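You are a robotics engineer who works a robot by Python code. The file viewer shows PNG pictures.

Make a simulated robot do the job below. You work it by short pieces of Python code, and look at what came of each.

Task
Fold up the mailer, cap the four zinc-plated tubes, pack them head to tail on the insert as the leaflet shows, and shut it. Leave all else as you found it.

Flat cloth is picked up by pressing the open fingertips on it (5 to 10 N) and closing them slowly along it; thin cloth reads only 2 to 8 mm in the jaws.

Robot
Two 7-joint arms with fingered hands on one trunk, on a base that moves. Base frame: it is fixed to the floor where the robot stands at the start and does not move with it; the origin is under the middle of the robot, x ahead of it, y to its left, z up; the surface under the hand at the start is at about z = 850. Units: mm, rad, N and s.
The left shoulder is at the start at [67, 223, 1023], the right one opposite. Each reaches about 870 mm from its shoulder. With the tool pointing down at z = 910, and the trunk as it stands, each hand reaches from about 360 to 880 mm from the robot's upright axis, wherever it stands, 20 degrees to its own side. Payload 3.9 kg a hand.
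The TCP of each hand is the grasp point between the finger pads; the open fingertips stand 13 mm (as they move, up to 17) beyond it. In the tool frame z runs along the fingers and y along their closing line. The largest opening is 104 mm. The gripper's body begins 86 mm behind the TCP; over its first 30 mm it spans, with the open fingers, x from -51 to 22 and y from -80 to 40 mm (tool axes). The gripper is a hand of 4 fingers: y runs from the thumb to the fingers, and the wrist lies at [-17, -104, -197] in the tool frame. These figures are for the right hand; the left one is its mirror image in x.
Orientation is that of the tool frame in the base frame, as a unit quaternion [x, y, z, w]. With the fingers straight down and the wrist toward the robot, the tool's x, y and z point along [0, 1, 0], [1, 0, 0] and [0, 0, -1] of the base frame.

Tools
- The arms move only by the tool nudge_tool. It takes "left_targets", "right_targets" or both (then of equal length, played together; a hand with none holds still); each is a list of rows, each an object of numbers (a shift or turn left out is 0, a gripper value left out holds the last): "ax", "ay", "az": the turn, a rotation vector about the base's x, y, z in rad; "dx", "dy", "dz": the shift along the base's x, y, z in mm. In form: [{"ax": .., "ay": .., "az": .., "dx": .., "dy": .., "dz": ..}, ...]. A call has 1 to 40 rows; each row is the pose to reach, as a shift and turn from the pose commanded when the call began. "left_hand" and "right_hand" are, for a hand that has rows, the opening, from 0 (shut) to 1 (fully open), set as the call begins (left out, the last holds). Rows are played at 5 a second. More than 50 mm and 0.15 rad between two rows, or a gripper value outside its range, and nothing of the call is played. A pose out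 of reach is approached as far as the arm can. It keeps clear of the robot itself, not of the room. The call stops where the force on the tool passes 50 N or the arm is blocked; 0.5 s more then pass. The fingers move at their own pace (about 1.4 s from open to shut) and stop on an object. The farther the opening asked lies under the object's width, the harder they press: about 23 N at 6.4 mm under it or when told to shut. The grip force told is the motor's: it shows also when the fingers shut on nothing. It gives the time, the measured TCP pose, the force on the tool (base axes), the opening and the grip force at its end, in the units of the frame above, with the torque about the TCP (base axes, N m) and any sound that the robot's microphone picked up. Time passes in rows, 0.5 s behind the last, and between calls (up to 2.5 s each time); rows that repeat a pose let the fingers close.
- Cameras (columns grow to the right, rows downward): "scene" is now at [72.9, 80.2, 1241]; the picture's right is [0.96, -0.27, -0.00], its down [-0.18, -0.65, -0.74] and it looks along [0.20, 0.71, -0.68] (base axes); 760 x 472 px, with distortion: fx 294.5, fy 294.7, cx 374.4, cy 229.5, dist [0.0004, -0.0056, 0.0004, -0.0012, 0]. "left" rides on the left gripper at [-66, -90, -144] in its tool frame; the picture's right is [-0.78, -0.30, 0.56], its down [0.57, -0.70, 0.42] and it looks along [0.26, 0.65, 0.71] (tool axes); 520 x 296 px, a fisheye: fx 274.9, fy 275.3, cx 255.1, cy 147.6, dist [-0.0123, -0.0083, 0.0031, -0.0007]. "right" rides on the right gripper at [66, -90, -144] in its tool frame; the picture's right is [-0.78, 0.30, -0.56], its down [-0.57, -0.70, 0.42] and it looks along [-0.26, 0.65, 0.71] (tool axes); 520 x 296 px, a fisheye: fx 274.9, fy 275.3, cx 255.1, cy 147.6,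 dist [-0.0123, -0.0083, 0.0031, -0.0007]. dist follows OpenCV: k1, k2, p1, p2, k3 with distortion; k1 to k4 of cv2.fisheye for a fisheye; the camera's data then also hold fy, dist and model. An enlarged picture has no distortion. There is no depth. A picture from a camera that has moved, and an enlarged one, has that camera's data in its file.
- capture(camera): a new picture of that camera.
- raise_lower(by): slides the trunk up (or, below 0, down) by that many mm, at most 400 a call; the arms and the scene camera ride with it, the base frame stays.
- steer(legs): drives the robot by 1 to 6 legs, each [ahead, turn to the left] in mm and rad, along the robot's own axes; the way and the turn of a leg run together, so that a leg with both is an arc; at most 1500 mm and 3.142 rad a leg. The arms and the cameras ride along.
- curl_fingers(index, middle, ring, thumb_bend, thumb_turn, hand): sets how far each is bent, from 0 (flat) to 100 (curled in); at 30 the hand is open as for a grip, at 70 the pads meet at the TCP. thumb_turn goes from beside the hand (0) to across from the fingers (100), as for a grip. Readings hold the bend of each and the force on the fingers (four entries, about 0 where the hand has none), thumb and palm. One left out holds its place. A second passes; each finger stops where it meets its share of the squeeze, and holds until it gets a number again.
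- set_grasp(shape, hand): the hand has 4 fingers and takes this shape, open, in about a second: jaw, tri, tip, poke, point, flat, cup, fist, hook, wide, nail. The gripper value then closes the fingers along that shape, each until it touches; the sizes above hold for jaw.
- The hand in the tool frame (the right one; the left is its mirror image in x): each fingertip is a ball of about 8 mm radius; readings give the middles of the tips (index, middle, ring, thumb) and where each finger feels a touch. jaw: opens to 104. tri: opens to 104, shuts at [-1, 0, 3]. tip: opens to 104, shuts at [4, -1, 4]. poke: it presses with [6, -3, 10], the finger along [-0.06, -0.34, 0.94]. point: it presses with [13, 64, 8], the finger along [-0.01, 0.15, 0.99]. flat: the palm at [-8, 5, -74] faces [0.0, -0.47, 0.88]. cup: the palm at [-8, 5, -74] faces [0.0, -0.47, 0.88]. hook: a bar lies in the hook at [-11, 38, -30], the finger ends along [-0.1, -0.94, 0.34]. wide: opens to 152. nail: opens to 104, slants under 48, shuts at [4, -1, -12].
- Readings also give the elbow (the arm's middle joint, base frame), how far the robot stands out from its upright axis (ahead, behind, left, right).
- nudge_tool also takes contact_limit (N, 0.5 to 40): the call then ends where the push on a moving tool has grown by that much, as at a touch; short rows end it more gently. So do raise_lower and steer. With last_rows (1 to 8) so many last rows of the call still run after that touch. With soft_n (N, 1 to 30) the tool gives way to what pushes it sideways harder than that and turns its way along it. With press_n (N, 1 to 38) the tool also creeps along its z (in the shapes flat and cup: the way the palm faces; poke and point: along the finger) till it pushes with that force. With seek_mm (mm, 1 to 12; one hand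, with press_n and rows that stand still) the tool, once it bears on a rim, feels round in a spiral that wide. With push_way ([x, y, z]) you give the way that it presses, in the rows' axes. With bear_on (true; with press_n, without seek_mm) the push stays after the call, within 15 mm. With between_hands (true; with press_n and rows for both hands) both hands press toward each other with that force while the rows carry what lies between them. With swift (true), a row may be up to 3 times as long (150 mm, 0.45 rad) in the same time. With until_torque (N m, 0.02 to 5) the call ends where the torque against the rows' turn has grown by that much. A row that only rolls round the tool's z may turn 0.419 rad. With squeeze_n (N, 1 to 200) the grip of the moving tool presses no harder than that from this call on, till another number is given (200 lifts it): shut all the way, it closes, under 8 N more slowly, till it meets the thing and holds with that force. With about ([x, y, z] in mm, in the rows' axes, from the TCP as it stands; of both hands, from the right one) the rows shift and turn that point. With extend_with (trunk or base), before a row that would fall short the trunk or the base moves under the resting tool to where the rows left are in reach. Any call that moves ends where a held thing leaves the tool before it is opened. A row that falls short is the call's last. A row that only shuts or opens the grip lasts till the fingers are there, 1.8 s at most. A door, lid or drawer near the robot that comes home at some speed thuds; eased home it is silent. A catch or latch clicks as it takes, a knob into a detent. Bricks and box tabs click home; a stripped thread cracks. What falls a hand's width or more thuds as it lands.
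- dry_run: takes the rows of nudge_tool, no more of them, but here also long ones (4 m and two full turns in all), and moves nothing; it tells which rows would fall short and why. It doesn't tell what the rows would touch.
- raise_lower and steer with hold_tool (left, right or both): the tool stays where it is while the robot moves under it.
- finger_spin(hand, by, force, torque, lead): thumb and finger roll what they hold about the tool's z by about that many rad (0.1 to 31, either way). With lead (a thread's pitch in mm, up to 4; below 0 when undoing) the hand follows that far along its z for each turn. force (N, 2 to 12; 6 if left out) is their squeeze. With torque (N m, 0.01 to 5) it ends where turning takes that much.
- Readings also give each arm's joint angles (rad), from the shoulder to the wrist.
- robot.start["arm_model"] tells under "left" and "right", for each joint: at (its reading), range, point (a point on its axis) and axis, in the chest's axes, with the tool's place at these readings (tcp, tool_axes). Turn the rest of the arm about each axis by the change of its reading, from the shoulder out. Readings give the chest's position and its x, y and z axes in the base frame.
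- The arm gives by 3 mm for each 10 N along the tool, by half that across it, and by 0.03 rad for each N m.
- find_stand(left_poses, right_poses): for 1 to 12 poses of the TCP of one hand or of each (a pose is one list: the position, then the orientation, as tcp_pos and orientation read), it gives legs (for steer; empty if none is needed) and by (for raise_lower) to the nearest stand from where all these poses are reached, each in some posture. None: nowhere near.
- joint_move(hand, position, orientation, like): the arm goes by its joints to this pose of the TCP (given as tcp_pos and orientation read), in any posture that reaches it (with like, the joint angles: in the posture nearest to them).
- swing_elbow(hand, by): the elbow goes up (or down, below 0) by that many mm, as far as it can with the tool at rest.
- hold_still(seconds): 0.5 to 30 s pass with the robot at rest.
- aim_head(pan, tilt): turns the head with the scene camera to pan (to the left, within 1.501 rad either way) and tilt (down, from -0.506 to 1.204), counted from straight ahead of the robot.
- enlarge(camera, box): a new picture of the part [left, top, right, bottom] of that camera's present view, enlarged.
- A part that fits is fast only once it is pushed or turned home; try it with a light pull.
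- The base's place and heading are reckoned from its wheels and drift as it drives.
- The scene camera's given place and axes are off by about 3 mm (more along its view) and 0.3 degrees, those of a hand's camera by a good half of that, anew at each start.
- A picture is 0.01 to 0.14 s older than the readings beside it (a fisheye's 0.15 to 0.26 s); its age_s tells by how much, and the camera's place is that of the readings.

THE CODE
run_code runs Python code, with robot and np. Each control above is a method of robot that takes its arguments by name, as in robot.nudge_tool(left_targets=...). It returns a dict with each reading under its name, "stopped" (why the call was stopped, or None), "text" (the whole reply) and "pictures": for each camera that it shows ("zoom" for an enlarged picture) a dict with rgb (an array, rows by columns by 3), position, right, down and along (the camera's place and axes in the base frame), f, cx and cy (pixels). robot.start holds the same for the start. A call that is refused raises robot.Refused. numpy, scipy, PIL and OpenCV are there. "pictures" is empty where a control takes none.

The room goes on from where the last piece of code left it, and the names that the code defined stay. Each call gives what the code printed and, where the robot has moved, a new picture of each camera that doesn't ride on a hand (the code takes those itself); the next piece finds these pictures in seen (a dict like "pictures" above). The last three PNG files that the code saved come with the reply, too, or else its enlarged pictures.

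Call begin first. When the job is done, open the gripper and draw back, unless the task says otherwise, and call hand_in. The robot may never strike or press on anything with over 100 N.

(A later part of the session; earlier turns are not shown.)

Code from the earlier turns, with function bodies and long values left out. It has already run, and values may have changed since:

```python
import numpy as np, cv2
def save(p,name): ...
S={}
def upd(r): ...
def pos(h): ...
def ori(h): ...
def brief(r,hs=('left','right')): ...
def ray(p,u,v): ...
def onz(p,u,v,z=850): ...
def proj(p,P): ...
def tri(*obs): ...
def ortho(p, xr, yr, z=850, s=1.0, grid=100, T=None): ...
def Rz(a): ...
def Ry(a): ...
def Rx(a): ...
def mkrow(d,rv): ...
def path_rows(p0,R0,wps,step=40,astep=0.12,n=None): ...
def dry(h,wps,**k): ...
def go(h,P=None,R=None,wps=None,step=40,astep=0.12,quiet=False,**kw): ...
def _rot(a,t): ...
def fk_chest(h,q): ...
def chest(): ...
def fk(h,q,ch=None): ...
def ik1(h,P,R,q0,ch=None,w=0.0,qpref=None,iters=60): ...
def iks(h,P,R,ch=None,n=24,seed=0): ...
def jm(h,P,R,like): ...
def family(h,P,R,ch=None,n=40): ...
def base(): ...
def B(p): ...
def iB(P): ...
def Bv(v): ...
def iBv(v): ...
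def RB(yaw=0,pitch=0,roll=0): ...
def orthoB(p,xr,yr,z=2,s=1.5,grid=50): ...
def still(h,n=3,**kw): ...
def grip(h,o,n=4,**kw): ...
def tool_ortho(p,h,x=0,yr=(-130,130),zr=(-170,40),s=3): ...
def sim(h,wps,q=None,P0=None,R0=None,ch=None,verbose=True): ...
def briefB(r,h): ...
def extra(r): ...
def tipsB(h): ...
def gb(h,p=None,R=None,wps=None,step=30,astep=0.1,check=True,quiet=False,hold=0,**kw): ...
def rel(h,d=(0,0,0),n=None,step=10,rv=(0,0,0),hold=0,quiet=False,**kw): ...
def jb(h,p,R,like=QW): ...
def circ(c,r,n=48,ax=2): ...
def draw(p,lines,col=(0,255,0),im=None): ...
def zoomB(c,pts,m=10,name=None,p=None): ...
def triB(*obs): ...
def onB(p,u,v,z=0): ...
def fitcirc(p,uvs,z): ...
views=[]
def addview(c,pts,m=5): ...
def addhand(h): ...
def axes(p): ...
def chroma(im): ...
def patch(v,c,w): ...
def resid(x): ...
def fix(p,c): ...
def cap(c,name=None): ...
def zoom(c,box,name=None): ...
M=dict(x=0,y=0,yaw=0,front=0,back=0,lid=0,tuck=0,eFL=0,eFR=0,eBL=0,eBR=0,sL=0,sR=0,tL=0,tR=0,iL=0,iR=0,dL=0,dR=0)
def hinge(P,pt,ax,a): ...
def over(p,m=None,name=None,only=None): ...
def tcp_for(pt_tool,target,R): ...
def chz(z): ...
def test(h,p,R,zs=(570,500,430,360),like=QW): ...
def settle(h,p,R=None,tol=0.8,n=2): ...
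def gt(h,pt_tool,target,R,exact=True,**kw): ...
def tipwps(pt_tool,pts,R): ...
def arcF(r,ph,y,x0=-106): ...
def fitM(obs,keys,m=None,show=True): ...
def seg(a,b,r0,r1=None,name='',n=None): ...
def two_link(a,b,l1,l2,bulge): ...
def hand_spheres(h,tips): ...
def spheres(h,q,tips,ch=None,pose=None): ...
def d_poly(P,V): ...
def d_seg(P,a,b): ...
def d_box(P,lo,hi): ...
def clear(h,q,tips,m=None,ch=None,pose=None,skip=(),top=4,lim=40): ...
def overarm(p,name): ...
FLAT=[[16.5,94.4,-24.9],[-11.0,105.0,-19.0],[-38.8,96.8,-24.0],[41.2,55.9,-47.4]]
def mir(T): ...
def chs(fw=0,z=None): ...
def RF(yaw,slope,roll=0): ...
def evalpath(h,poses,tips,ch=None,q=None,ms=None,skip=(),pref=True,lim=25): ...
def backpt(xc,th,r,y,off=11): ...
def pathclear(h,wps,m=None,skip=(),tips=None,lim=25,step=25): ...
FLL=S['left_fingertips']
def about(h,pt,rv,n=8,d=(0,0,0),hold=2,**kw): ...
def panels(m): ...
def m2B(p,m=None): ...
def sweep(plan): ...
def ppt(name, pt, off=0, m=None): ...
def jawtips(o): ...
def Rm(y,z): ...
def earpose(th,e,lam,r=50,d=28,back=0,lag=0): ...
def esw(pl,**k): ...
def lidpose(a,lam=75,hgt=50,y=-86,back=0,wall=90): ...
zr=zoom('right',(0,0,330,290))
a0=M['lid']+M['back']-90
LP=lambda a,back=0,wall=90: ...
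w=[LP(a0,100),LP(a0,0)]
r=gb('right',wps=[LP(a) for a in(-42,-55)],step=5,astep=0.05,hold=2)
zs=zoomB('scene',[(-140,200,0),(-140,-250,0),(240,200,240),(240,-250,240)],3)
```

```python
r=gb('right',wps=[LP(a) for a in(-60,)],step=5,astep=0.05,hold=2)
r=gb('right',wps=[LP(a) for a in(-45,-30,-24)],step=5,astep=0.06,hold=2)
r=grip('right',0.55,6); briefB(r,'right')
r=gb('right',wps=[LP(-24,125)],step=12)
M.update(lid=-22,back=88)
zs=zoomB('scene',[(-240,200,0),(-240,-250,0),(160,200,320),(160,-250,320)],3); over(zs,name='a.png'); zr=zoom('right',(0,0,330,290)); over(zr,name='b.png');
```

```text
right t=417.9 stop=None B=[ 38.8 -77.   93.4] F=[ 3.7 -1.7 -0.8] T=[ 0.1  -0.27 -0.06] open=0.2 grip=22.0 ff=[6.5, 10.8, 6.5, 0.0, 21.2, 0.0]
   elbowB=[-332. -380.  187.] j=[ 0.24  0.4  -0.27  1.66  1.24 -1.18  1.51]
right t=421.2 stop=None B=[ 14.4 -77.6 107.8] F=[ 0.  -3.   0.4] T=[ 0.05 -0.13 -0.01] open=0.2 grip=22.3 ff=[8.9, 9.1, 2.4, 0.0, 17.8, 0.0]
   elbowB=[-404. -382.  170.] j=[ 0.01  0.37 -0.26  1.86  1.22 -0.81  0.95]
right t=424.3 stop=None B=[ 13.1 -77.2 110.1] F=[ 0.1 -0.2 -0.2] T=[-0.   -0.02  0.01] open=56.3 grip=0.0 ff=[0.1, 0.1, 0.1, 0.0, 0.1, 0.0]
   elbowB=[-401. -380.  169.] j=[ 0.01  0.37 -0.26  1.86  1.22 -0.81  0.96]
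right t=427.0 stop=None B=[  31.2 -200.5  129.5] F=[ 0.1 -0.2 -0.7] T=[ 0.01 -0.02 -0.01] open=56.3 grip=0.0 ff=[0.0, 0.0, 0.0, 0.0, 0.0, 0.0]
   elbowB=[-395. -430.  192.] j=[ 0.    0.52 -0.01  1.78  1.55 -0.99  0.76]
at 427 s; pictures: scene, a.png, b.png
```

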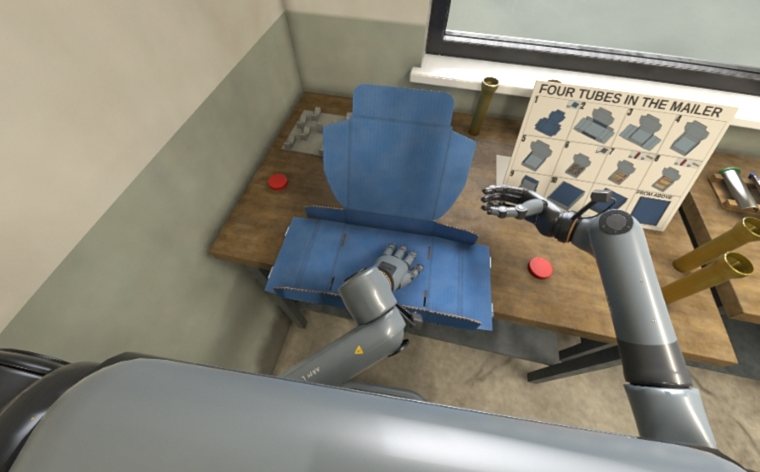

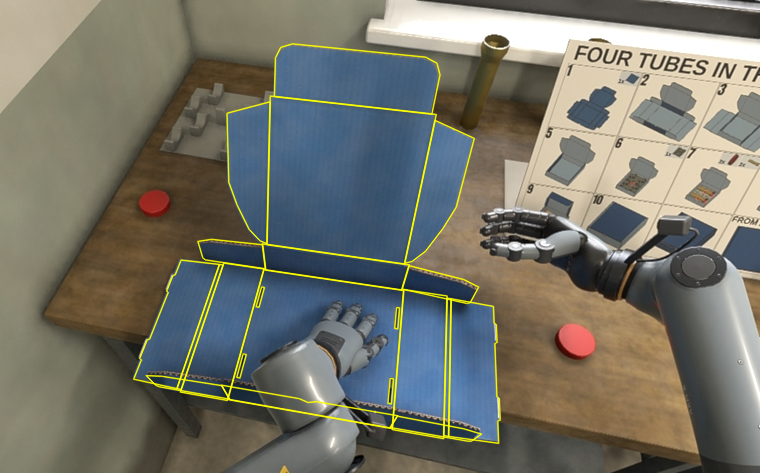

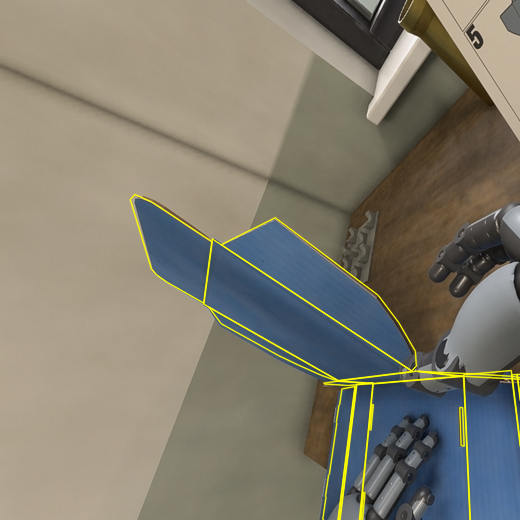

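```python
gb('right',(-20,-270,200),RB(45,-20,50),step=20)
ps=cap('scene'); uv=proj(ps,pos('right'))[0]; print(ori('right').inv().apply(ps['position']-pos('right')))
ims=[];SH={}
for sh in ['point','poke']:
    upd(robot.set_grasp(shape=sh,hand='right')); r=upd(robot.hold_still(seconds=2)); SH[sh]=r['right_fingertips']; print(sh,r['right_fingertips'],r['right_bend'])
    zz=zoom('scene',(uv[0]-70,uv[1]-70,min(760,uv[0]+130),uv[1]+110)); ims.append(tool_ortho(zz,'right',x=0))
r=upd(robot.curl_fingers(hand='right',index=50,middle=100,ring=100,thumb_bend=60,thumb_turn=0)); r=upd(robot.hold_still(seconds=2)); SH['idx']=r['right_fingertips']; print(r['right_fingertips'],r['right_bend'])
zz=zoom('scene',(uv[0]-70,uv[1]-70,min(760,uv[0]+130),uv[1]+110)); ims.append(tool_ortho(zz,'right',x=0))
r=upd(robot.curl_fingers(hand='right',index=50,middle=50,ring=50,thumb_bend=60,thumb_turn=100)); r=upd(robot.hold_still(seconds=2)); print(r['right_fingertips'],r['right_bend'])
zz=zoom('scene',(uv[0]-70,uv[1]-70,min(760,uv[0]+130),uv[1]+110)); ims.append(tool_ortho(zz,'right',x=0))
save(np.vstack([np.hstack(ims[:2]),np.hstack(ims[2:])]),'b.png')
```

```text
right t=429.5 stop=None B=[ -20.  -271.9  197.1] F=[-0.  -0.2  0.2] T=[ 0.   -0.04 -0.02] open=56.3 grip=0.0 ff=[0.0, 0.0, 0.0, 0.0, 0.1, 0.0]
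   elbowB=[-396. -472.  219.] j=[ 0.    0.68  0.22  1.89  1.77 -1.32 -0.07]
[ 617.827 -134.176    1.01 ]
point [[12.8, 63.0, 0.1], [-10.8, -6.2, -55.8], [-30.4, -9.8, -60.2], [19.0, 30.9, -26.2]] [29.0, 100.0, 100.0, 100.0, 87.0]
poke [[6.8, 0.1, 3.1], [-11.1, -4.3, -46.0], [-30.3, -7.5, -54.6], [6.7, -2.6, -39.8]] [71.0, 93.0, 95.0, 100.0, 100.0]
[[10.3, 33.2, 3.9], [-11.4, -6.6, -55.7], [-29.6, -9.8, -61.7], [88.5, -2.7, -47.6]] [50.0, 100.0, 100.0, 42.0, 16.0]
[[10.3, 33.2, 3.9], [-11.0, 27.1, -1.9], [-32.0, 23.6, -6.5], [4.9, -22.7, 3.4]] [50.0, 59.0, 62.0, 58.0, 98.0]
at 443 s; pictures: scene, b.png
```

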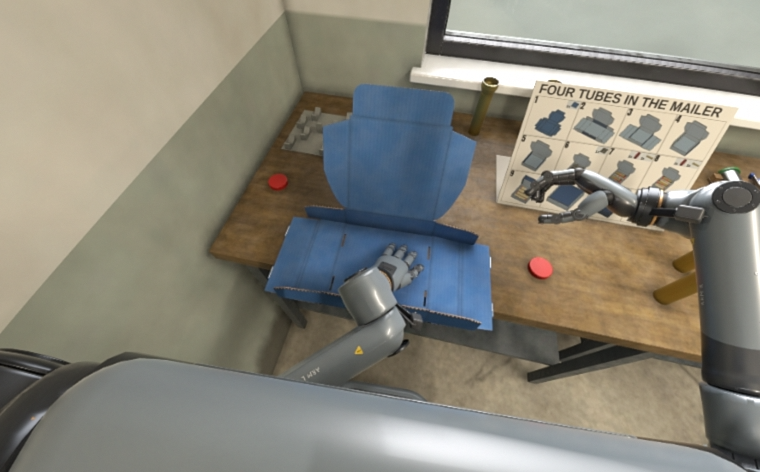

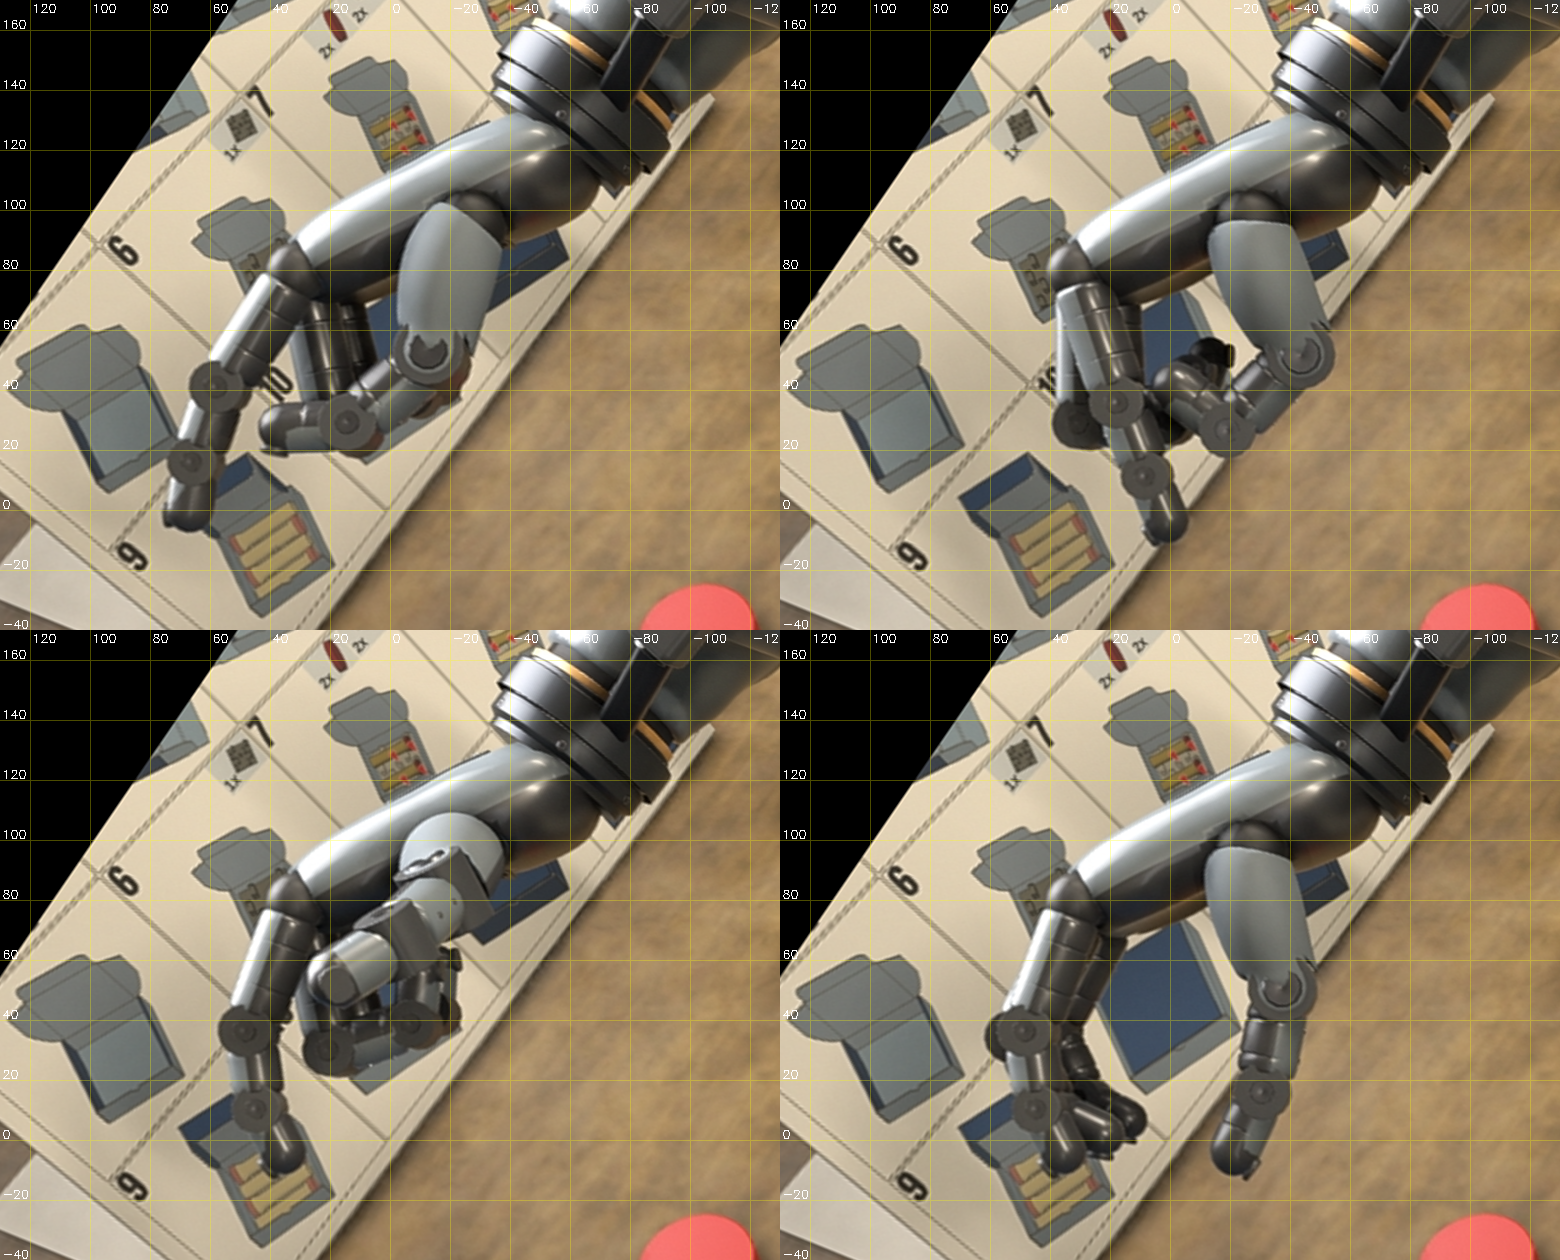

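```python
POKE=[[6.2,-1.0,3.1],[-11.1,-4.3,-46.0],[-30.3,-7.5,-54.6],[6.7,-2.6,-39.8]]
def hand_spheres(h,tips):
    s=1 if h=='right' else -1; T=np.array(tips,float)*[s,1,1]; out=[]
    for i,(k,nm) in enumerate(zip([(11,28,-77),(-11,31,-76),(-33,28,-77)],['index','middle','ring'])):
        k=np.array(k,float); d=T[i]-k; bul=np.array([0,d[2],-d[1]]); L=np.linalg.norm(d); l2=min(46,max(L-41,38)) if L>70 else 38
        m=two_link(k,T[i],45,l2,bul); out+=seg(k,m,11,10,nm)+seg(m,T[i],9.5,8.5,nm+'_t')
    k=np.array([8,-25,-95.]); d=T[3]-k; L=np.linalg.norm(d); bul=[0.1,-d[2],d[1]] if T[3][0]<25 else [1,-.3,0]
    m=two_link(k,T[3],50,52 if L>85 else 46,bul); out+=seg(k,m,16,13,'thumb')
    if L>85: out+=seg(m,T[3],11.5,9.5,'thumb_t')
    else:
        m2=two_link(m,T[3],33,24,[0,0,1]); out+=seg(m,m2,11.5,10,'thumb_t')+seg(m2,T[3],10,9,'thumb_t')
    for x in(8,-13,-35): out+=seg((x,22,-82),(x*.7-5,-48,-113),13,18,'palm')
    out+=seg((-17,-65,-137),(-17,-78,-158),33,38,'cuff')+seg((66,-94,-150),(66,-94,-150),20,20,'cam',n=1)+seg((10,-85,-165),(60,-95,-155),9,9,'cam')
    return [(p*[s,1,1],r,n) for p,r,n in out]
upd(robot.set_grasp(shape='poke',hand='right'))
rel('left',(-5,0,60),step=12)
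r=upd(robot.raise_lower(by=35))
r=upd(robot.steer(legs=[[-105,0]])); print(base(),S['chest position']); briefB(r,'left'); briefB(r,'right')
upd(robot.aim_head(pan=0.0,tilt=0.95))
zs=zoomB('scene',[(-240,260,0),(-240,-260,0),(60,260,120),(60,-260,120)],3); over(zs,name='a.png');
```

```text
left t=445.9 stop=None B=[-171.3  -28.8   41.2] F=[-0.1  0.   0. ] T=[ 0.01 -0.   -0.01] open=96.1 grip=0.0 ff=[0.0, 0.0, 0.2, 0.0, 0.0, 0.1]
   elbowB=[-523.  198.  154.] j=[-0.17  0.24 -0.92  2.17 -0.3  -1.43  0.6 ]
[-305.     282.5      0.326] [-305.0, 283.7, 1324.8]
left t=448.8 stop=None B=[-273.   -36.9   76.3] F=[ 0.4  0.3 -0.3] T=[-0.02 -0.01 -0.01] open=96.1 grip=0.0 ff=[0.1, 0.0, 0.0, 0.0, 0.0, 0.0]
   elbowB=[-624.  190.  188.] j=[-0.17  0.24 -0.92  2.17 -0.3  -1.44  0.6 ]
right t=448.8 stop=None B=[-118.4 -280.8  229.6] F=[ 0.4  0.2 -0.3] T=[-0.01  0.01  0.05] open=0.0 grip=0.1 ff=[0.0, 0.0, 0.0, 0.0, 0.1, 0.1]
   elbowB=[-498. -483.  260.] j=[ 0.    0.7   0.22  1.89  1.78 -1.31 -0.07]
at 450 s; pictures: scene, a.png
```

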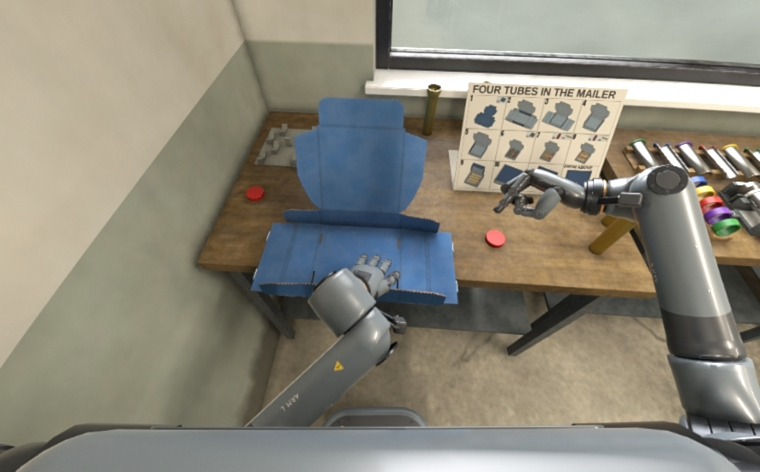

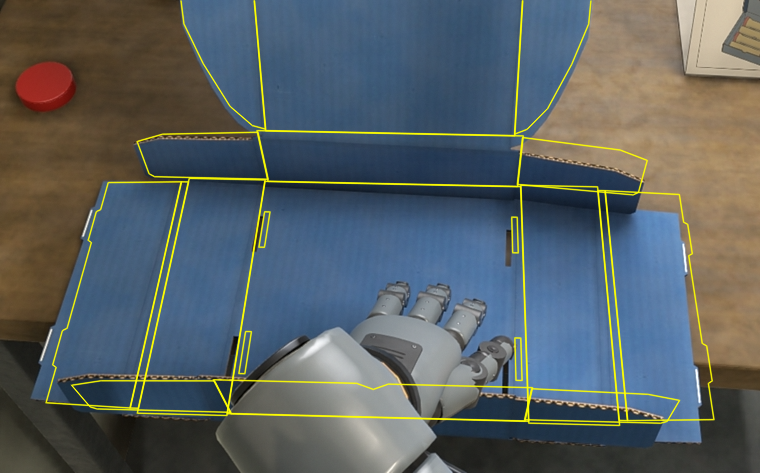

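```python
print('capL',onB(zs,45,82,16),'leaflet corner',onB(zs,685,77,0))
ps=cap('scene'); print('cap1',onB(ps,496,237,16))
print('before: capL',onB(fix(views[8],'scene'),0,0,0)*0, iB((270.066,874.298,850)))
w=tipwps(FLL[1],[(-80,150,150)],RF(-10,30)); gb('left',wps=w,step=20,quiet=True)
zs=zoomB('scene',[(-260,260,0),(-260,-260,0),(60,260,120),(60,-260,120)],3); over(zs,name='a.png');
```

```text
capL [ 69.789 348.315  16.   ] leaflet corner [ 144.841 -255.44     0.   ]
cap1 [ -32.368 -356.802   16.   ]
before: capL [ 0.  0. -0.] [ 61.388 360.358   0.   ]
at 453 s; pictures: scene, a.png
```

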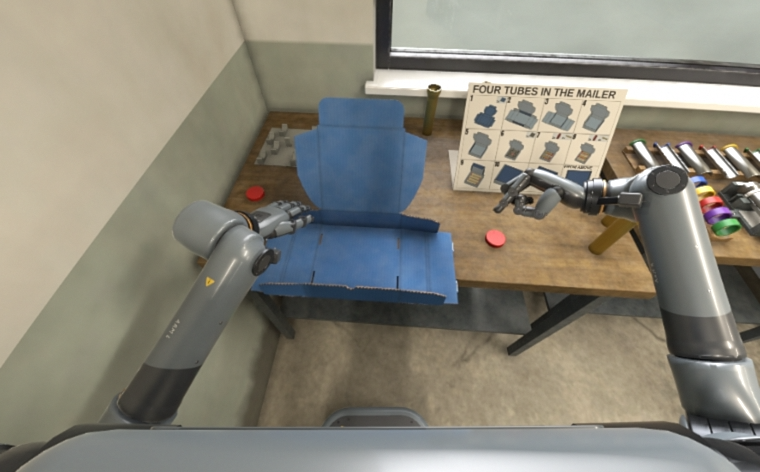

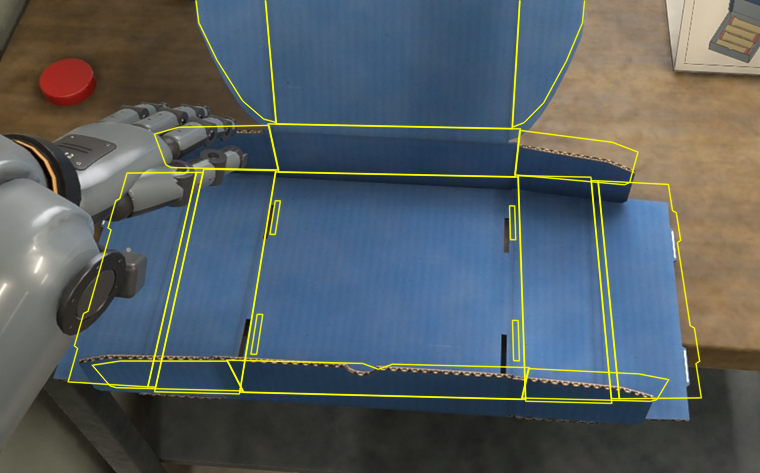

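```python
fitM([(zs,'iR',1,689,419),(zs,'iR',10,667,203),(zs,'iL',1,55,378),(zs,'front',3,358,374),(zs,'eFR',3,655,397),(zs,'eFL',3,81,360),(zs,'back',2,514,141),(zs,'eBR',3,634,170),(zs,'eBR',5,625,202),(zs,'slotR1',1,504,218),(zs,'slotR-1',0,501,335),(zs,'slotL-1',0,251,320)],['x','y','yaw','front','back','eBR','eFR','eFL'])
Rl=RF(-12,36)
gb('left',wps=tipwps(FLL[1],[m2B((55,58,70)),m2B((55,58,16))],Rl),step=15,quiet=True)
r=still('left',10,press_n=14,push_way=[0,0,-1],bear_on=True); briefB(r,'left')
def earpt(fb,side,e,rho=70,z=50,off=10.5):
    # fb: -1 front, +1 back ; side: +1 left, -1 right ; finger centre on the ear's outer face
    a=np.radians(e); d=np.array([-fb*np.sin(a),side*np.cos(a)]); no=np.array([fb*np.cos(a),side*np.sin(a)])
    return m2B([*(np.array([fb*109.5,side*110])+rho*d+off*no),z])
Rp=RB(50,5,0)
es=[-12,0,20,40,60,80,100,120,135]
poses=[(tcp_for(POKE[0],earpt(-1,-1,e),Rp),Rp) for e in es]
evalpath('right',poses,POKE,q=[0,0.7,-0.3,2.0,0.8,-1.2,0],ms=[dict(M,eFR=max(e,0)) for e in es],pref=False);
```

```text
{'x': -128.2, 'y': 11.2, 'yaw': 1.2, 'front': 91.0, 'back': 88.3, 'eBR': 6.2, 'eFR': -0.1, 'eFL': 0.6} res [-0.   1.6 -0.1 -1.8 -1.3  1.6  3.3  0.4 -1.   0.1 -3.1 -1.1  3.1 -0.1  1.6  0.  -3.  -0.1  0.5 -0.4  0.3 -0.8 -0.3 -1.1]
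left t=457.9 stop=None B=[-179.4   81.7   -9.3] F=[-1.6 -0.1 13.2] T=[-0.16 -1.44  0.03] open=96.1 grip=0.1 ff=[0.0, 12.9, 0.2, 0.0, 0.0, 0.0]
   elbowB=[-598.  229.  195.] j=[-0.09  0.35 -0.59  1.88  0.03 -1.04  0.37]
0 e 0.0 mg 0.2 4 [-0.2  0.7 -0.6  2.3  0.4 -1.2  0. ] el [-569. -466.  237.] [(6, 'eFR', 'index_t')]
1 e 0.0 mg 0.24 4 [-0.2  0.7 -0.6  2.3  0.4 -1.2  0. ] el [-558. -465.  236.] [(-6, 'eFR', 'index_t')]
2 e 0.0 mg 0.3 4 [-0.1  0.6 -0.6  2.2  0.5 -1.2 -0. ] el [-536. -460.  232.] [(-9, 'eFR', 'index_t')]
3 e 0.0 mg 0.37 4 [-0.   0.6 -0.6  2.1  0.5 -1.2 -0. ] el [-514. -450.  228.] [(-8, 'eFR', 'index_t')]
4 e 0.0 mg 0.43 4 [ 0.1  0.6 -0.6  2.1  0.5 -1.2  0. ] el [-493. -436.  223.] [(-8, 'eFR', 'index_t')]
5 e 0.0 mg 0.49 4 [ 0.1  0.5 -0.6  2.   0.5 -1.2  0. ] el [-477. -420.  219.] [(-7, 'eFR', 'index_t')]
6 e 0.0 mg 0.53 4 [ 0.2  0.5 -0.7  2.   0.4 -1.2  0.1] el [-466. -404.  215.] [(-7, 'eFR', 'index_t')]
7 e 0.0 mg 0.55 4 [ 0.2  0.4 -0.7  2.   0.4 -1.2  0.1] el [-462. -390.  210.] [(-5, 'eFR', 'index_t')]
8 e 0.0 mg 0.55 4 [ 0.2  0.4 -0.8  2.   0.3 -1.2  0.1] el [-463. -381.  207.] [(-2, 'eFR', 'index_t')]
at 458 s; pictures: scene
```

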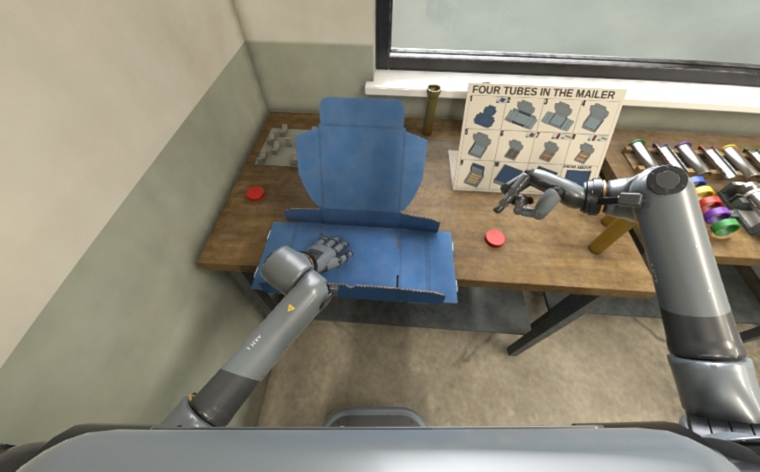

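```python
Rp=RB(55,-8,0); print(S['right_fingertips']); POKE=S['right_fingertips']
w=tipwps(POKE[0],[earpt(-1,-1,-18,z=130),earpt(-1,-1,-18)],Rp); pathclear('right',w,M)
gb('right',wps=w,step=20)
r=gb('right',wps=tipwps(POKE[0],[earpt(-1,-1,e) for e in range(-10,91,10)],Rp),step=7,hold=1,contact_limit=6)
zs=zoomB('scene',[(-280,100,0),(-280,-260,0),(20,100,100),(20,-260,100)],3); over(zs,dict(M,eFR=90),name='a.png'); cap('right','b.png');
```

```text
[[6.7, -0.4, 3.4], [-10.7, -2.9, -45.7], [-30.2, -7.0, -53.8], [6.2, -4.2, -39.9]]
  path right margin 0.02 err 0.092 q [-0.4  0.6 -0.5  2.3  0.5 -0.9 -0.3] [(13, 'eFR', 'middle')]
  sim: margin (0.02, 4) err 0.09 q [-0.41  0.62 -0.48  2.34  0.54 -0.9  -0.31] elbowB [-626. -459.  244.]
Traceback (most recent call last):
  File "code82", line 3, in <module>
    gb('right',wps=w,step=20)
    ~~^^^^^^^^^^^^^^^^^^^^^^^
  File "code22", line 23, in gb
    if m<0.1 or e>0.01: sim(h,wps); raise RuntimeError('poor reach')
                                    ^^^^^^^^^^^^^^^^^^^^^^^^^^^^^^^^
RuntimeError: poor reach
at 458 s; pictures: none, as the robot has not moved
```

```python
w=tipwps(POKE[0],[(-150,-290,100),(-235,-255,62)],RB(65,-3,0))+tipwps(POKE[0],[(-258,-230,52),earpt(-1,-1,-10)],Rp); pathclear('right',w,M)
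gb('right',wps=w,step=20)
r=gb('right',wps=tipwps(POKE[0],[earpt(-1,-1,e) for e in range(0,91,10)],Rp),step=7,hold=1,contact_limit=6)
zs=zoomB('scene',[(-280,100,0),(-280,-260,0),(20,100,100),(20,-260,100)],3); over(zs,dict(M,eFR=90),name='a.png'); cap('right','b.png');
```

```text
path right margin 0.17 err 0.0 q [-0.4  0.5 -0.4  2.3  0.6 -1.  -0.4] [(9, 'eFR', 'index_t')]
right t=462.8 stop=None B=[-252.1 -170.7   52.3] F=[ 0.3 -0.1 -1. ] T=[-0.01 -0.01 -0.02] open=0.0 grip=0.1 ff=[0.1, 0.1, 0.0, 0.0, 0.0, 0.0]
   elbowB=[-630. -436.  232.] j=[-0.41  0.53 -0.43  2.32  0.56 -0.96 -0.4 ]
right t=466.0 stop=stopped in row 11 (right hand): the force on the tool changed by as much as was asked; the commanded pose now lies on the row's line, as far along as the tool got B=[-198.1 -170.1   54.5] F=[-3.9 -3.2  2.5] T=[-0.04  0.03  0.  ] open=0.0 grip=0.0 ff=[4.9, 0.0, 0.0, 0.1, 0.0, 0.1]
   elbowB=[-578. -430.  220.] j=[-0.23  0.5  -0.4   2.19  0.64 -1.01 -0.39]
  >> stopped in row 11 (right hand): the force on the tool changed by as much as was asked; the commanded pose now lies on the row's line, as far along as the tool got
at 466 s; pictures: scene, a.png, b.png
```

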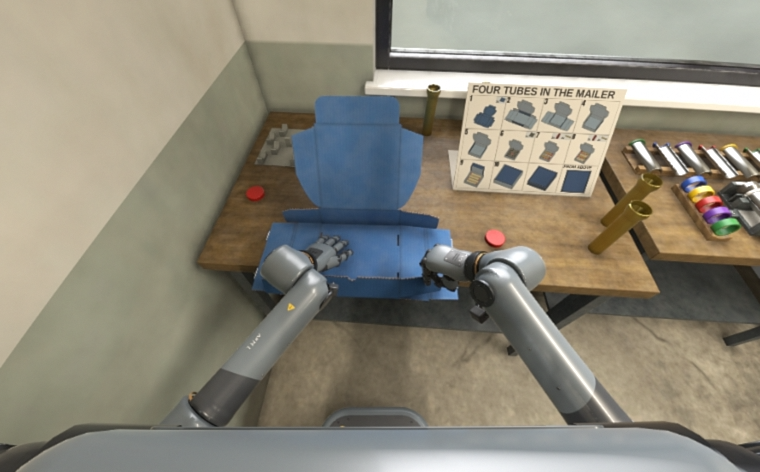

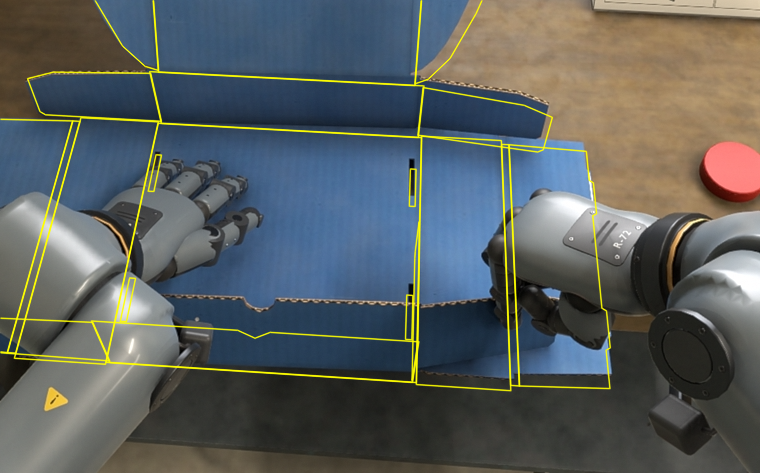

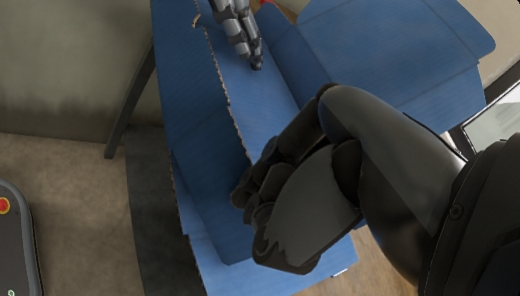

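```python
gb('right',wps=tipwps(POKE[0],[earpt(-1,-1,e) for e in (20,5,-10)]+[(-255,-235,52)],Rp)+tipwps(POKE[0],[(-235,-270,62),(-170,-310,90)],RB(65,-8,0)),step=12)
upd(robot.set_grasp(shape='flat',hand='right')); upd(robot.hold_still(seconds=2))
zs=zoomB('scene',[(-280,260,0),(-280,-260,0),(20,260,100),(20,-260,100)],3); over(zs,name='a.png'); save(zs,'b.png')
```

```text
right t=471.7 stop=None B=[-163.  -314.1   91.8] F=[ 0.  -0.4 -0.2] T=[ 0.02 -0.    0.02] open=0.0 grip=0.1 ff=[0.0, 0.0, 0.1, 0.1, 0.1, 0.0]
   elbowB=[-544. -516.  284.] j=[-0.2   0.86 -0.05  2.07  1.36 -1.09 -0.79]
at 475 s; pictures: scene, a.png, b.png
```

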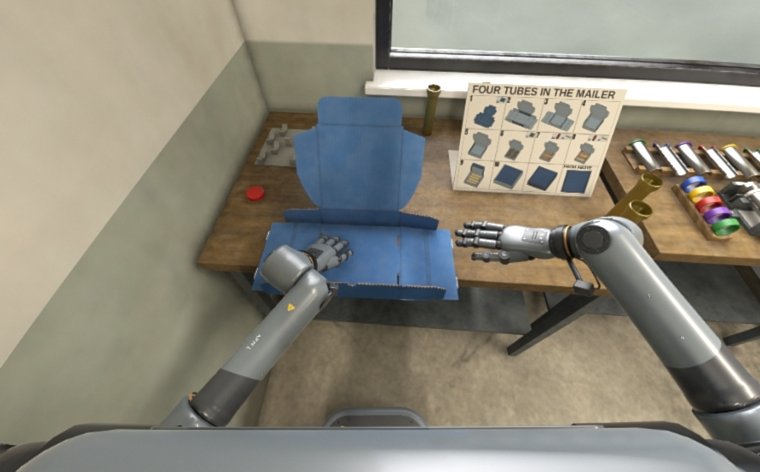

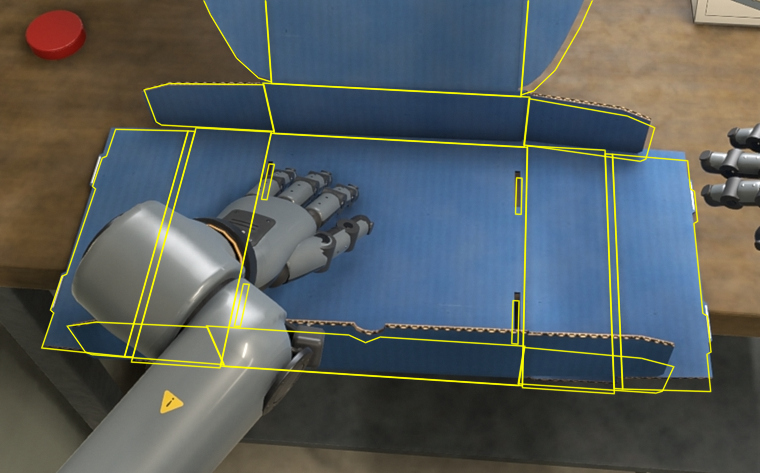

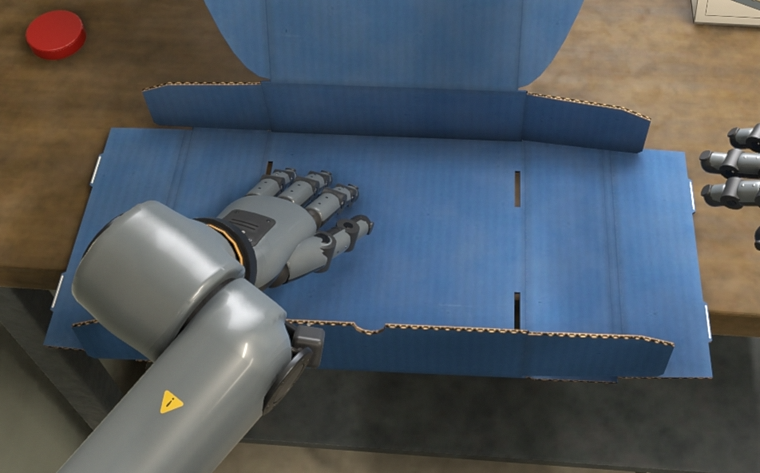

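```python
fitM([(zs,'iR',1,711,377),(zs,'iR',10,685,152),(zs,'iL',1,45,346),(zs,'iL',10,110,128),(zs,'front',3,369,331),(zs,'eFR',3,673,345),(zs,'eFL',3,73,325),(zs,'back',2,526,91),(zs,'eBR',3,650,120),(zs,'eBR',5,641,152),(zs,'slotR1',1,514,171),(zs,'slotR-1',0,514,292)],['x','y','yaw','front','back','eBR','eFR','eFL'])
def earpush(h,tips,fb,side,e,R,rho=70,z=15,ref=1):
    a=np.radians(e); Q=Rz(M['yaw']); d=Q.apply([-fb*np.sin(a),side*np.cos(a),0]); no=Q.apply([fb*np.cos(a),side*np.sin(a),0]); H=m2B((fb*109.5,side*110,0))
    p=tcp_for(tips[ref],H+rho*d+[0,0,z],R); sp=[(p+iBv(R.apply(c)),r) for c,r,n in hand_spheres(h,tips)]
    gap=min((c-H)@no-r for c,r in sp if c[2]-r<62 and -5<(c-H)@d<105+r*0.7)
    return p+no*(2-gap),R
def yawfor(e): return float(np.interp(e,[0,45,90,140],[25,50,85,110]))
es=[-8,5,20,40,60,80,100,120,138]
poses=[earpush('right',FLAT,-1,-1,e,RF(yawfor(e),28)) for e in es]
evalpath('right',poses,FLAT,q=S['right_joint angles'],ms=[dict(M,eFR=max(e,4),front=92) for e in es],pref=False);
w=tipwps(FLAT[1],[(-215,-260,90)],RF(55,22))+tipwps(FLAT[1],[(-268,-220,55)],RF(35,22))+poses[:1]; pathclear('right',w,M)
```

```text
{'x': -122.9, 'y': 11.2, 'yaw': 2.3, 'front': 94.4, 'back': 89.8, 'eBR': 6.2, 'eFR': 2.1, 'eFL': -1.0} res [ 0.7  1.2 -1.  -1.3 -0.7  1.1  3.2  0.3  0.4  0.1  1.3 -0.2 -2.7 -0.9  1.   0.1  1.3 -0.4 -3.9  0.3  0.7 -0.7 -0.1 -0.2]
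0 e 0.0 mg 0.24 4 [-0.9  0.2 -0.5  2.3 -0.1 -0.7 -0.1] el [-769. -341.  284.] [(19, 'sR', 'middle_t'), (21, 'eFR', 'ring_t'), (23, 'iR', 'ring_t'), (23, 'tR', 'middle_t')]
1 e 0.0 mg 0.25 4 [-0.8  0.3 -0.5  2.3 -0.  -0.7 -0.1] el [-746. -364.  268.] [(1, 'eFR', 'ring_t'), (4, 'sR', 'middle_t'), (6, 'tR', 'middle_t'), (7, 'iR', 'middle_t')]
2 e 0.0 mg 0.26 4 [-0.7  0.5 -0.4  2.3  0.2 -0.8 -0.2] el [-705. -414.  257.] [(1, 'eFR', 'middle_t'), (3, 'sR', 'middle_t'), (3, 'tR', 'middle_t'), (5, 'iR', 'middle_t')]
3 e 0.001 mg 0.31 4 [-0.5  0.6 -0.4  2.2  0.5 -0.8 -0.3] el [-644. -463.  256.] [(1, 'eFR', 'middle_t'), (3, 'sR', 'middle_t'), (7, 'tR', 'middle_t'), (8, 'iR', 'ring_t')]
4 e 0.001 mg 0.41 4 [-0.2  0.8 -0.5  2.1  0.9 -0.8 -0.5] el [-568. -500.  268.] [(1, 'eFR', 'middle_t'), (3, 'sR', 'middle_t'), (9, 'tR', 'ring_t'), (9, 'table', 'middle_t')]
5 e 0.0 mg 0.56 4 [ 0.   0.9 -0.6  1.9  1.2 -0.9 -0.8] el [-495. -506.  280.] [(1, 'eFR', 'middle_t'), (3, 'sR', 'middle_t'), (6, 'table', 'middle_t'), (13, 'floor', 'middle_t')]
6 e 0.0 mg 0.72 4 [ 0.2  0.8 -0.6  1.8  1.4 -1.  -1. ] el [-444. -487.  279.] [(0, 'eFR', 'middle_t'), (3, 'floor', 'middle_t'), (4, 'sR', 'middle_t'), (7, 'table', 'middle_t')]
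7 e 0.0 mg 0.83 4 [ 0.3  0.8 -0.7  1.7  1.4 -1.1 -1.2] el [-410. -464.  277.] [(0, 'eFR', 'index_t'), (3, 'floor', 'middle_t'), (6, 'table', 'middle_t'), (13, 'sR', 'index_t')]
8 e 0.0 mg 0.79 6 [ 0.4  0.7 -0.7  1.6  1.5 -1.2 -1.3] el [-384. -442.  278.] [(0, 'eFR', 'index_t'), (3, 'floor', 'middle_t'), (8, 'table', 'middle_t'), (19, 'front', 'thumb_t')]
  path right margin 0.08 err 0.0 q [-1.  -0.  -0.5  2.3 -0.  -0.8 -0.4] [(19, 'eFR', 'ring_t'), (19, 'sR', 'middle_t'), (22, 'iR', 'ring_t'), (22, 'tR', 'middle_t')]
at 475 s; pictures: none, as the robot has not moved
```

```python
def yawfor(e): return float(np.interp(e,[0,45,90,140],[42,58,88,110]))
EP=lambda e,z=15.5: earpush('right',FLAT,-1,-1,e,RF(yawfor(e),22),z=z)
w=tipwps(FLAT[1],[(-200,-275,80)],RF(60,18))+tipwps(FLAT[1],[(-262,-245,35)],RF(45,18))+[EP(-8,18)]; pathclear('right',w,M)
gb('right',wps=w,step=20); settle('right',*EP(-6))
r=gb('right',wps=[EP(e) for e in range(5,81,15)],step=8,astep=0.06,hold=1,contact_limit=6)
zs=zoomB('scene',[(-280,100,0),(-280,-260,0),(20,100,100),(20,-260,100)],3); over(zs,dict(M,eFR=80),name='a.png'); cap('right','b.png');
```

```text
path right margin 0.2 err 0.0 q [-0.9  0.3 -0.3  2.3  0.5 -0.7 -0.7] [(18, 'eFR', 'ring_t'), (23, 'iR', 'ring_t')]
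right t=478.2 stop=None B=[-339.2 -228.2  -14.5] F=[ 0.6 -0.8 -0.1] T=[ 0.    0.01 -0.04] open=95.9 grip=0.1 ff=[0.0, 0.0, 0.0, 0.0, 0.0, 0.0]
   elbowB=[-756. -356.  276.] j=[-0.86  0.26 -0.31  2.3   0.53 -0.76 -0.72]
right settled [-341.5 -232.1  -17.1]
right t=486.2 stop=None B=[-187.3 -219.5  -14.8] F=[ 0.7 -1.  -0.9] T=[ 0.01 -0.    0.01] open=95.9 grip=0.0 ff=[0.0, 0.5, 0.0, 0.0, 0.0, 0.0]
   elbowB=[-521. -449.  230.] j=[-0.07  0.58 -0.29  1.83  1.22 -1.16 -1.11]
at 486 s; pictures: scene, a.png, b.png
```

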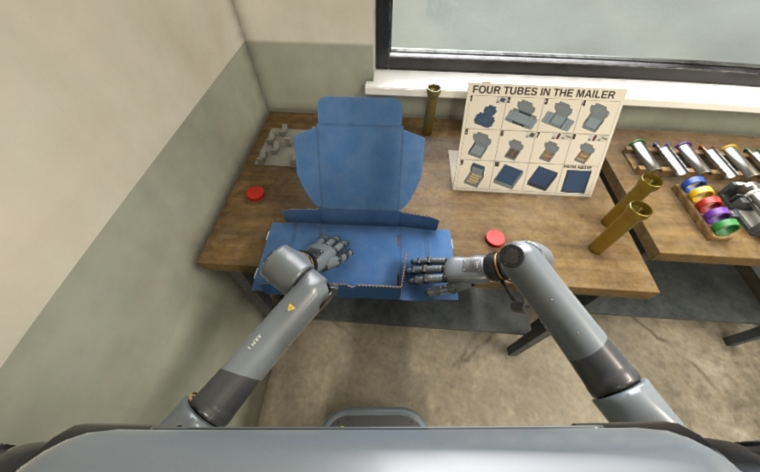

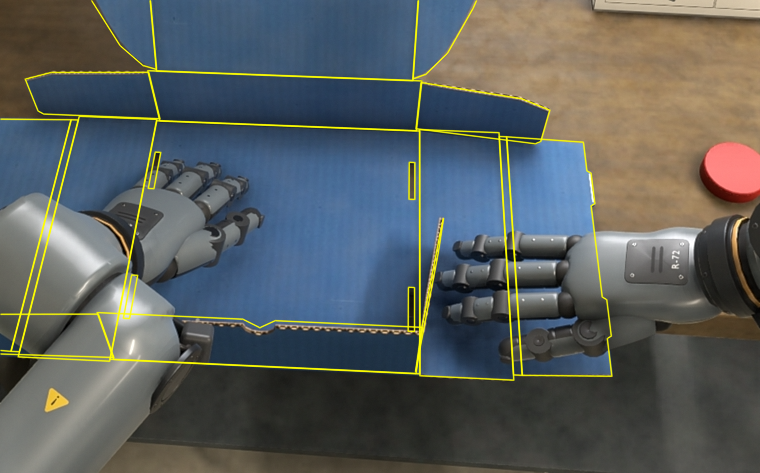

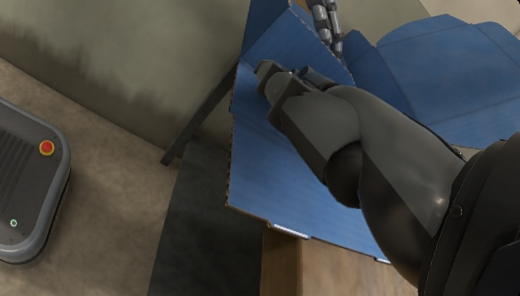

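```python
r=gb('right',wps=[EP(e) for e in (95,110,120,130)],step=8,astep=0.06,hold=3,contact_limit=6)
z1=zoomB('scene',[(-280,100,0),(-280,-260,0),(20,100,100),(20,-260,100)],3); over(z1,dict(M,eFR=130),name='b.png');
r=gb('right',wps=[EP(e,18) for e in (110,90,70,55)],step=10,astep=0.08,hold=2)
zs=zoomB('scene',[(-280,100,0),(-280,-260,0),(20,100,100),(20,-260,100)],3); over(zs,dict(M,eFR=85),name='a.png');
```

```text
right t=490.0 stop=None B=[-149.2 -167.2  -19.6] F=[ 0.9 -1.3 -0.1] T=[ 0.05  0.08 -0.03] open=0.0 grip=0.1 ff=[1.1, 0.0, 0.0, 0.0, 0.0, 0.0]
   elbowB=[-419. -408.  235.] j=[ 0.29  0.5  -0.45  1.5   1.35 -1.37 -1.4 ]
right t=493.5 stop=None B=[-228.9 -237.9  -16.1] F=[-0.8 -0.2  0.3] T=[-0.01 -0.01  0.  ] open=96.1 grip=0.1 ff=[0.1, 0.0, 0.0, 0.0, 0.0, 0.0]
   elbowB=[-604. -446.  231.] j=[-0.33  0.54 -0.24  2.04  1.01 -1.   -0.9 ]
at 494 s; pictures: scene, b.png, a.png
```

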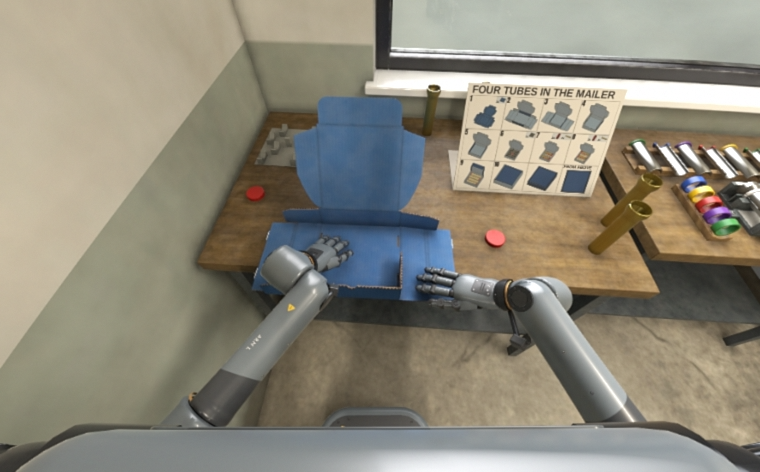

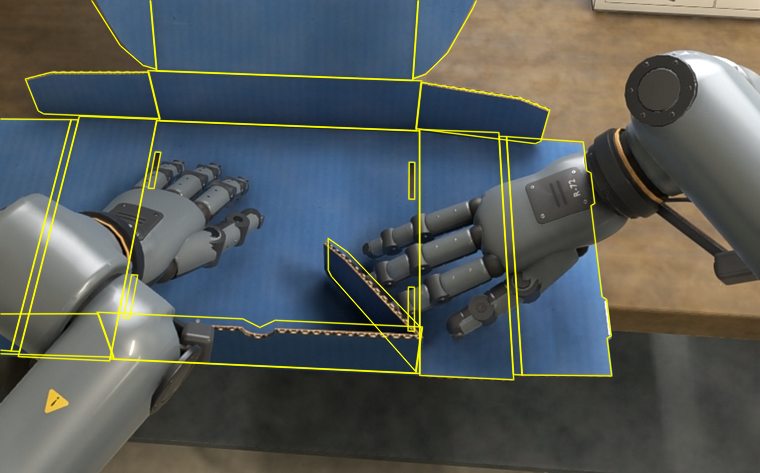

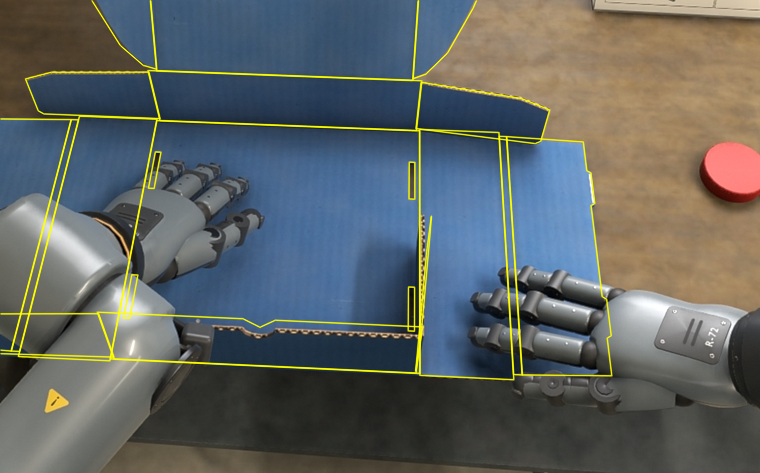

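```python
M.update(eFR=89,front=91)
gb('right',wps=tipwps(FLAT[1],[(-130,-230,100)],RF(80,15)),step=20,quiet=True)
r=upd(robot.steer(legs=[[115,0]],hold_tool='left')); briefB(r,'left')
r=upd(robot.raise_lower(by=-45,hold_tool='left')); briefB(r,'left'); briefB(r,'right'); print(base(),S['chest position'])
r=still('left',6,press_n=14,push_way=[0,0,-1],bear_on=True); briefB(r,'left')
upd(robot.aim_head(pan=0.0,tilt=1.05))
zs=zoomB('scene',[(-250,260,0),(-250,-260,0),(20,260,100),(20,-260,100)],3); over(zs,name='a.png');
def yawB(e): return float(np.interp(e,[0,40,90,135],[116,112,92,62]))
EB=lambda e,z=15.5: earpush('right',FLAT,1,-1,e,RF(yawB(e),16),z=z,rho=68,ref=0)
es=[-8,8,20,40,60,80,100,115,128]
evalpath('right',[EB(e) for e in es],FLAT,q=S['right_joint angles'],ms=[dict(M,eBR=max(e,6)) for e in es],pref=False);
```

```text
left t=499.0 stop=None B=[-181.6   80.9   -6.7] F=[ 0.8  0.7 14. ] T=[-0.15 -1.52  0.1 ] open=96.1 grip=0.1 ff=[0.0, 14.2, 0.0, 0.0, 0.0, 0.0]
   elbowB=[-595.  239.  220.] j=[-0.44  0.42 -0.66  2.13 -0.18 -0.97  0.42]
left t=500.4 stop=None B=[-181.4   81.    -6.6] F=[ 3.5 -0.7 14. ] T=[-0.16 -1.48  0.04] open=96.1 grip=0.0 ff=[0.0, 13.8, 0.0, 0.0, 0.0, 0.0]
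   elbowB=[-595.  248.  180.] j=[-0.44  0.44 -0.66  2.26 -0.15 -1.1   0.4 ]
right t=500.4 stop=None B=[ -47.  -311.     8.3] F=[-0.8  0.7  0.4] T=[ 0.03 -0.02 -0.01] open=96.1 grip=0.1 ff=[0.0, 0.0, 0.0, 0.0, 0.0, 0.0]
   elbowB=[-405. -477.  213.] j=[-0.07  0.72 -0.01  1.78  1.56 -1.32 -1.25]
[-196.7    316.4      0.325] [-201.0, 316.7, 1281.2]
left t=502.1 stop=None B=[-181.4   80.9   -6.5] F=[ 2.2 -0.5 13.5] T=[-0.15 -1.51  0.04] open=96.1 grip=0.0 ff=[0.0, 14.3, 0.0, 0.0, 0.0, 0.0]
   elbowB=[-595.  248.  180.] j=[-0.44  0.44 -0.66  2.26 -0.16 -1.09  0.4 ]
0 e 0.007 mg 0.32 4 [ 0.9  0.4 -0.5  0.4  1.6 -1.6 -2. ] el [-164. -316.  303.] [(4, 'table', 'middle_t'), (12, 'sR', 'index_t'), (15, 'eBR', 'thumb_t'), (16, 'tR', 'index_t')]
1 e 0.459 mg 0.02 4 [ 1.2  0.2 -0.5  0.1  1.6 -1.6 -2.3] el [-140. -249.  362.] [(14, 'dR', 'index'), (24, 'eBR', 'index_t'), (25, 'back', 'index_t')]
2 e 5.056 mg 0.02 4 [ 2.9  0.1  0.3  0.1  2.8 -2.  -3. ] el [-418. -142.  727.] []
3 e 4.285 mg 0.02 4 [ 2.9 -0.4 -0.4  0.1  2.8 -2.  -3. ] el [-441.  -29.  623.] []
4 e 4.903 mg 0.02 4 [ 2.9  0.5  0.2  0.1  2.8 -2.  -3. ] el [-410. -241.  758.] []
5 e 4.642 mg 0.02 4 [ 2.9 -0.3  0.2  0.1  2.8 -2.  -3. ] el [-438.  -44.  645.] []
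6 e 4.698 mg 0.02 4 [ 2.9 -0.2  0.2  0.1  2.8 -2.  -3. ] el [-429.  -82.  686.] []
7 e 4.532 mg 0.02 4 [ 2.9 -0.4  0.1  0.1  2.8 -2.  -3. ] el [-439.  -41.  641.] []
8 e 4.409 mg 0.02 4 [ 2.9 -0.4  0.1  0.1  2.8 -2.  -3. ] el [-441.  -37.  634.] []
at 503 s; pictures: scene, a.png
```

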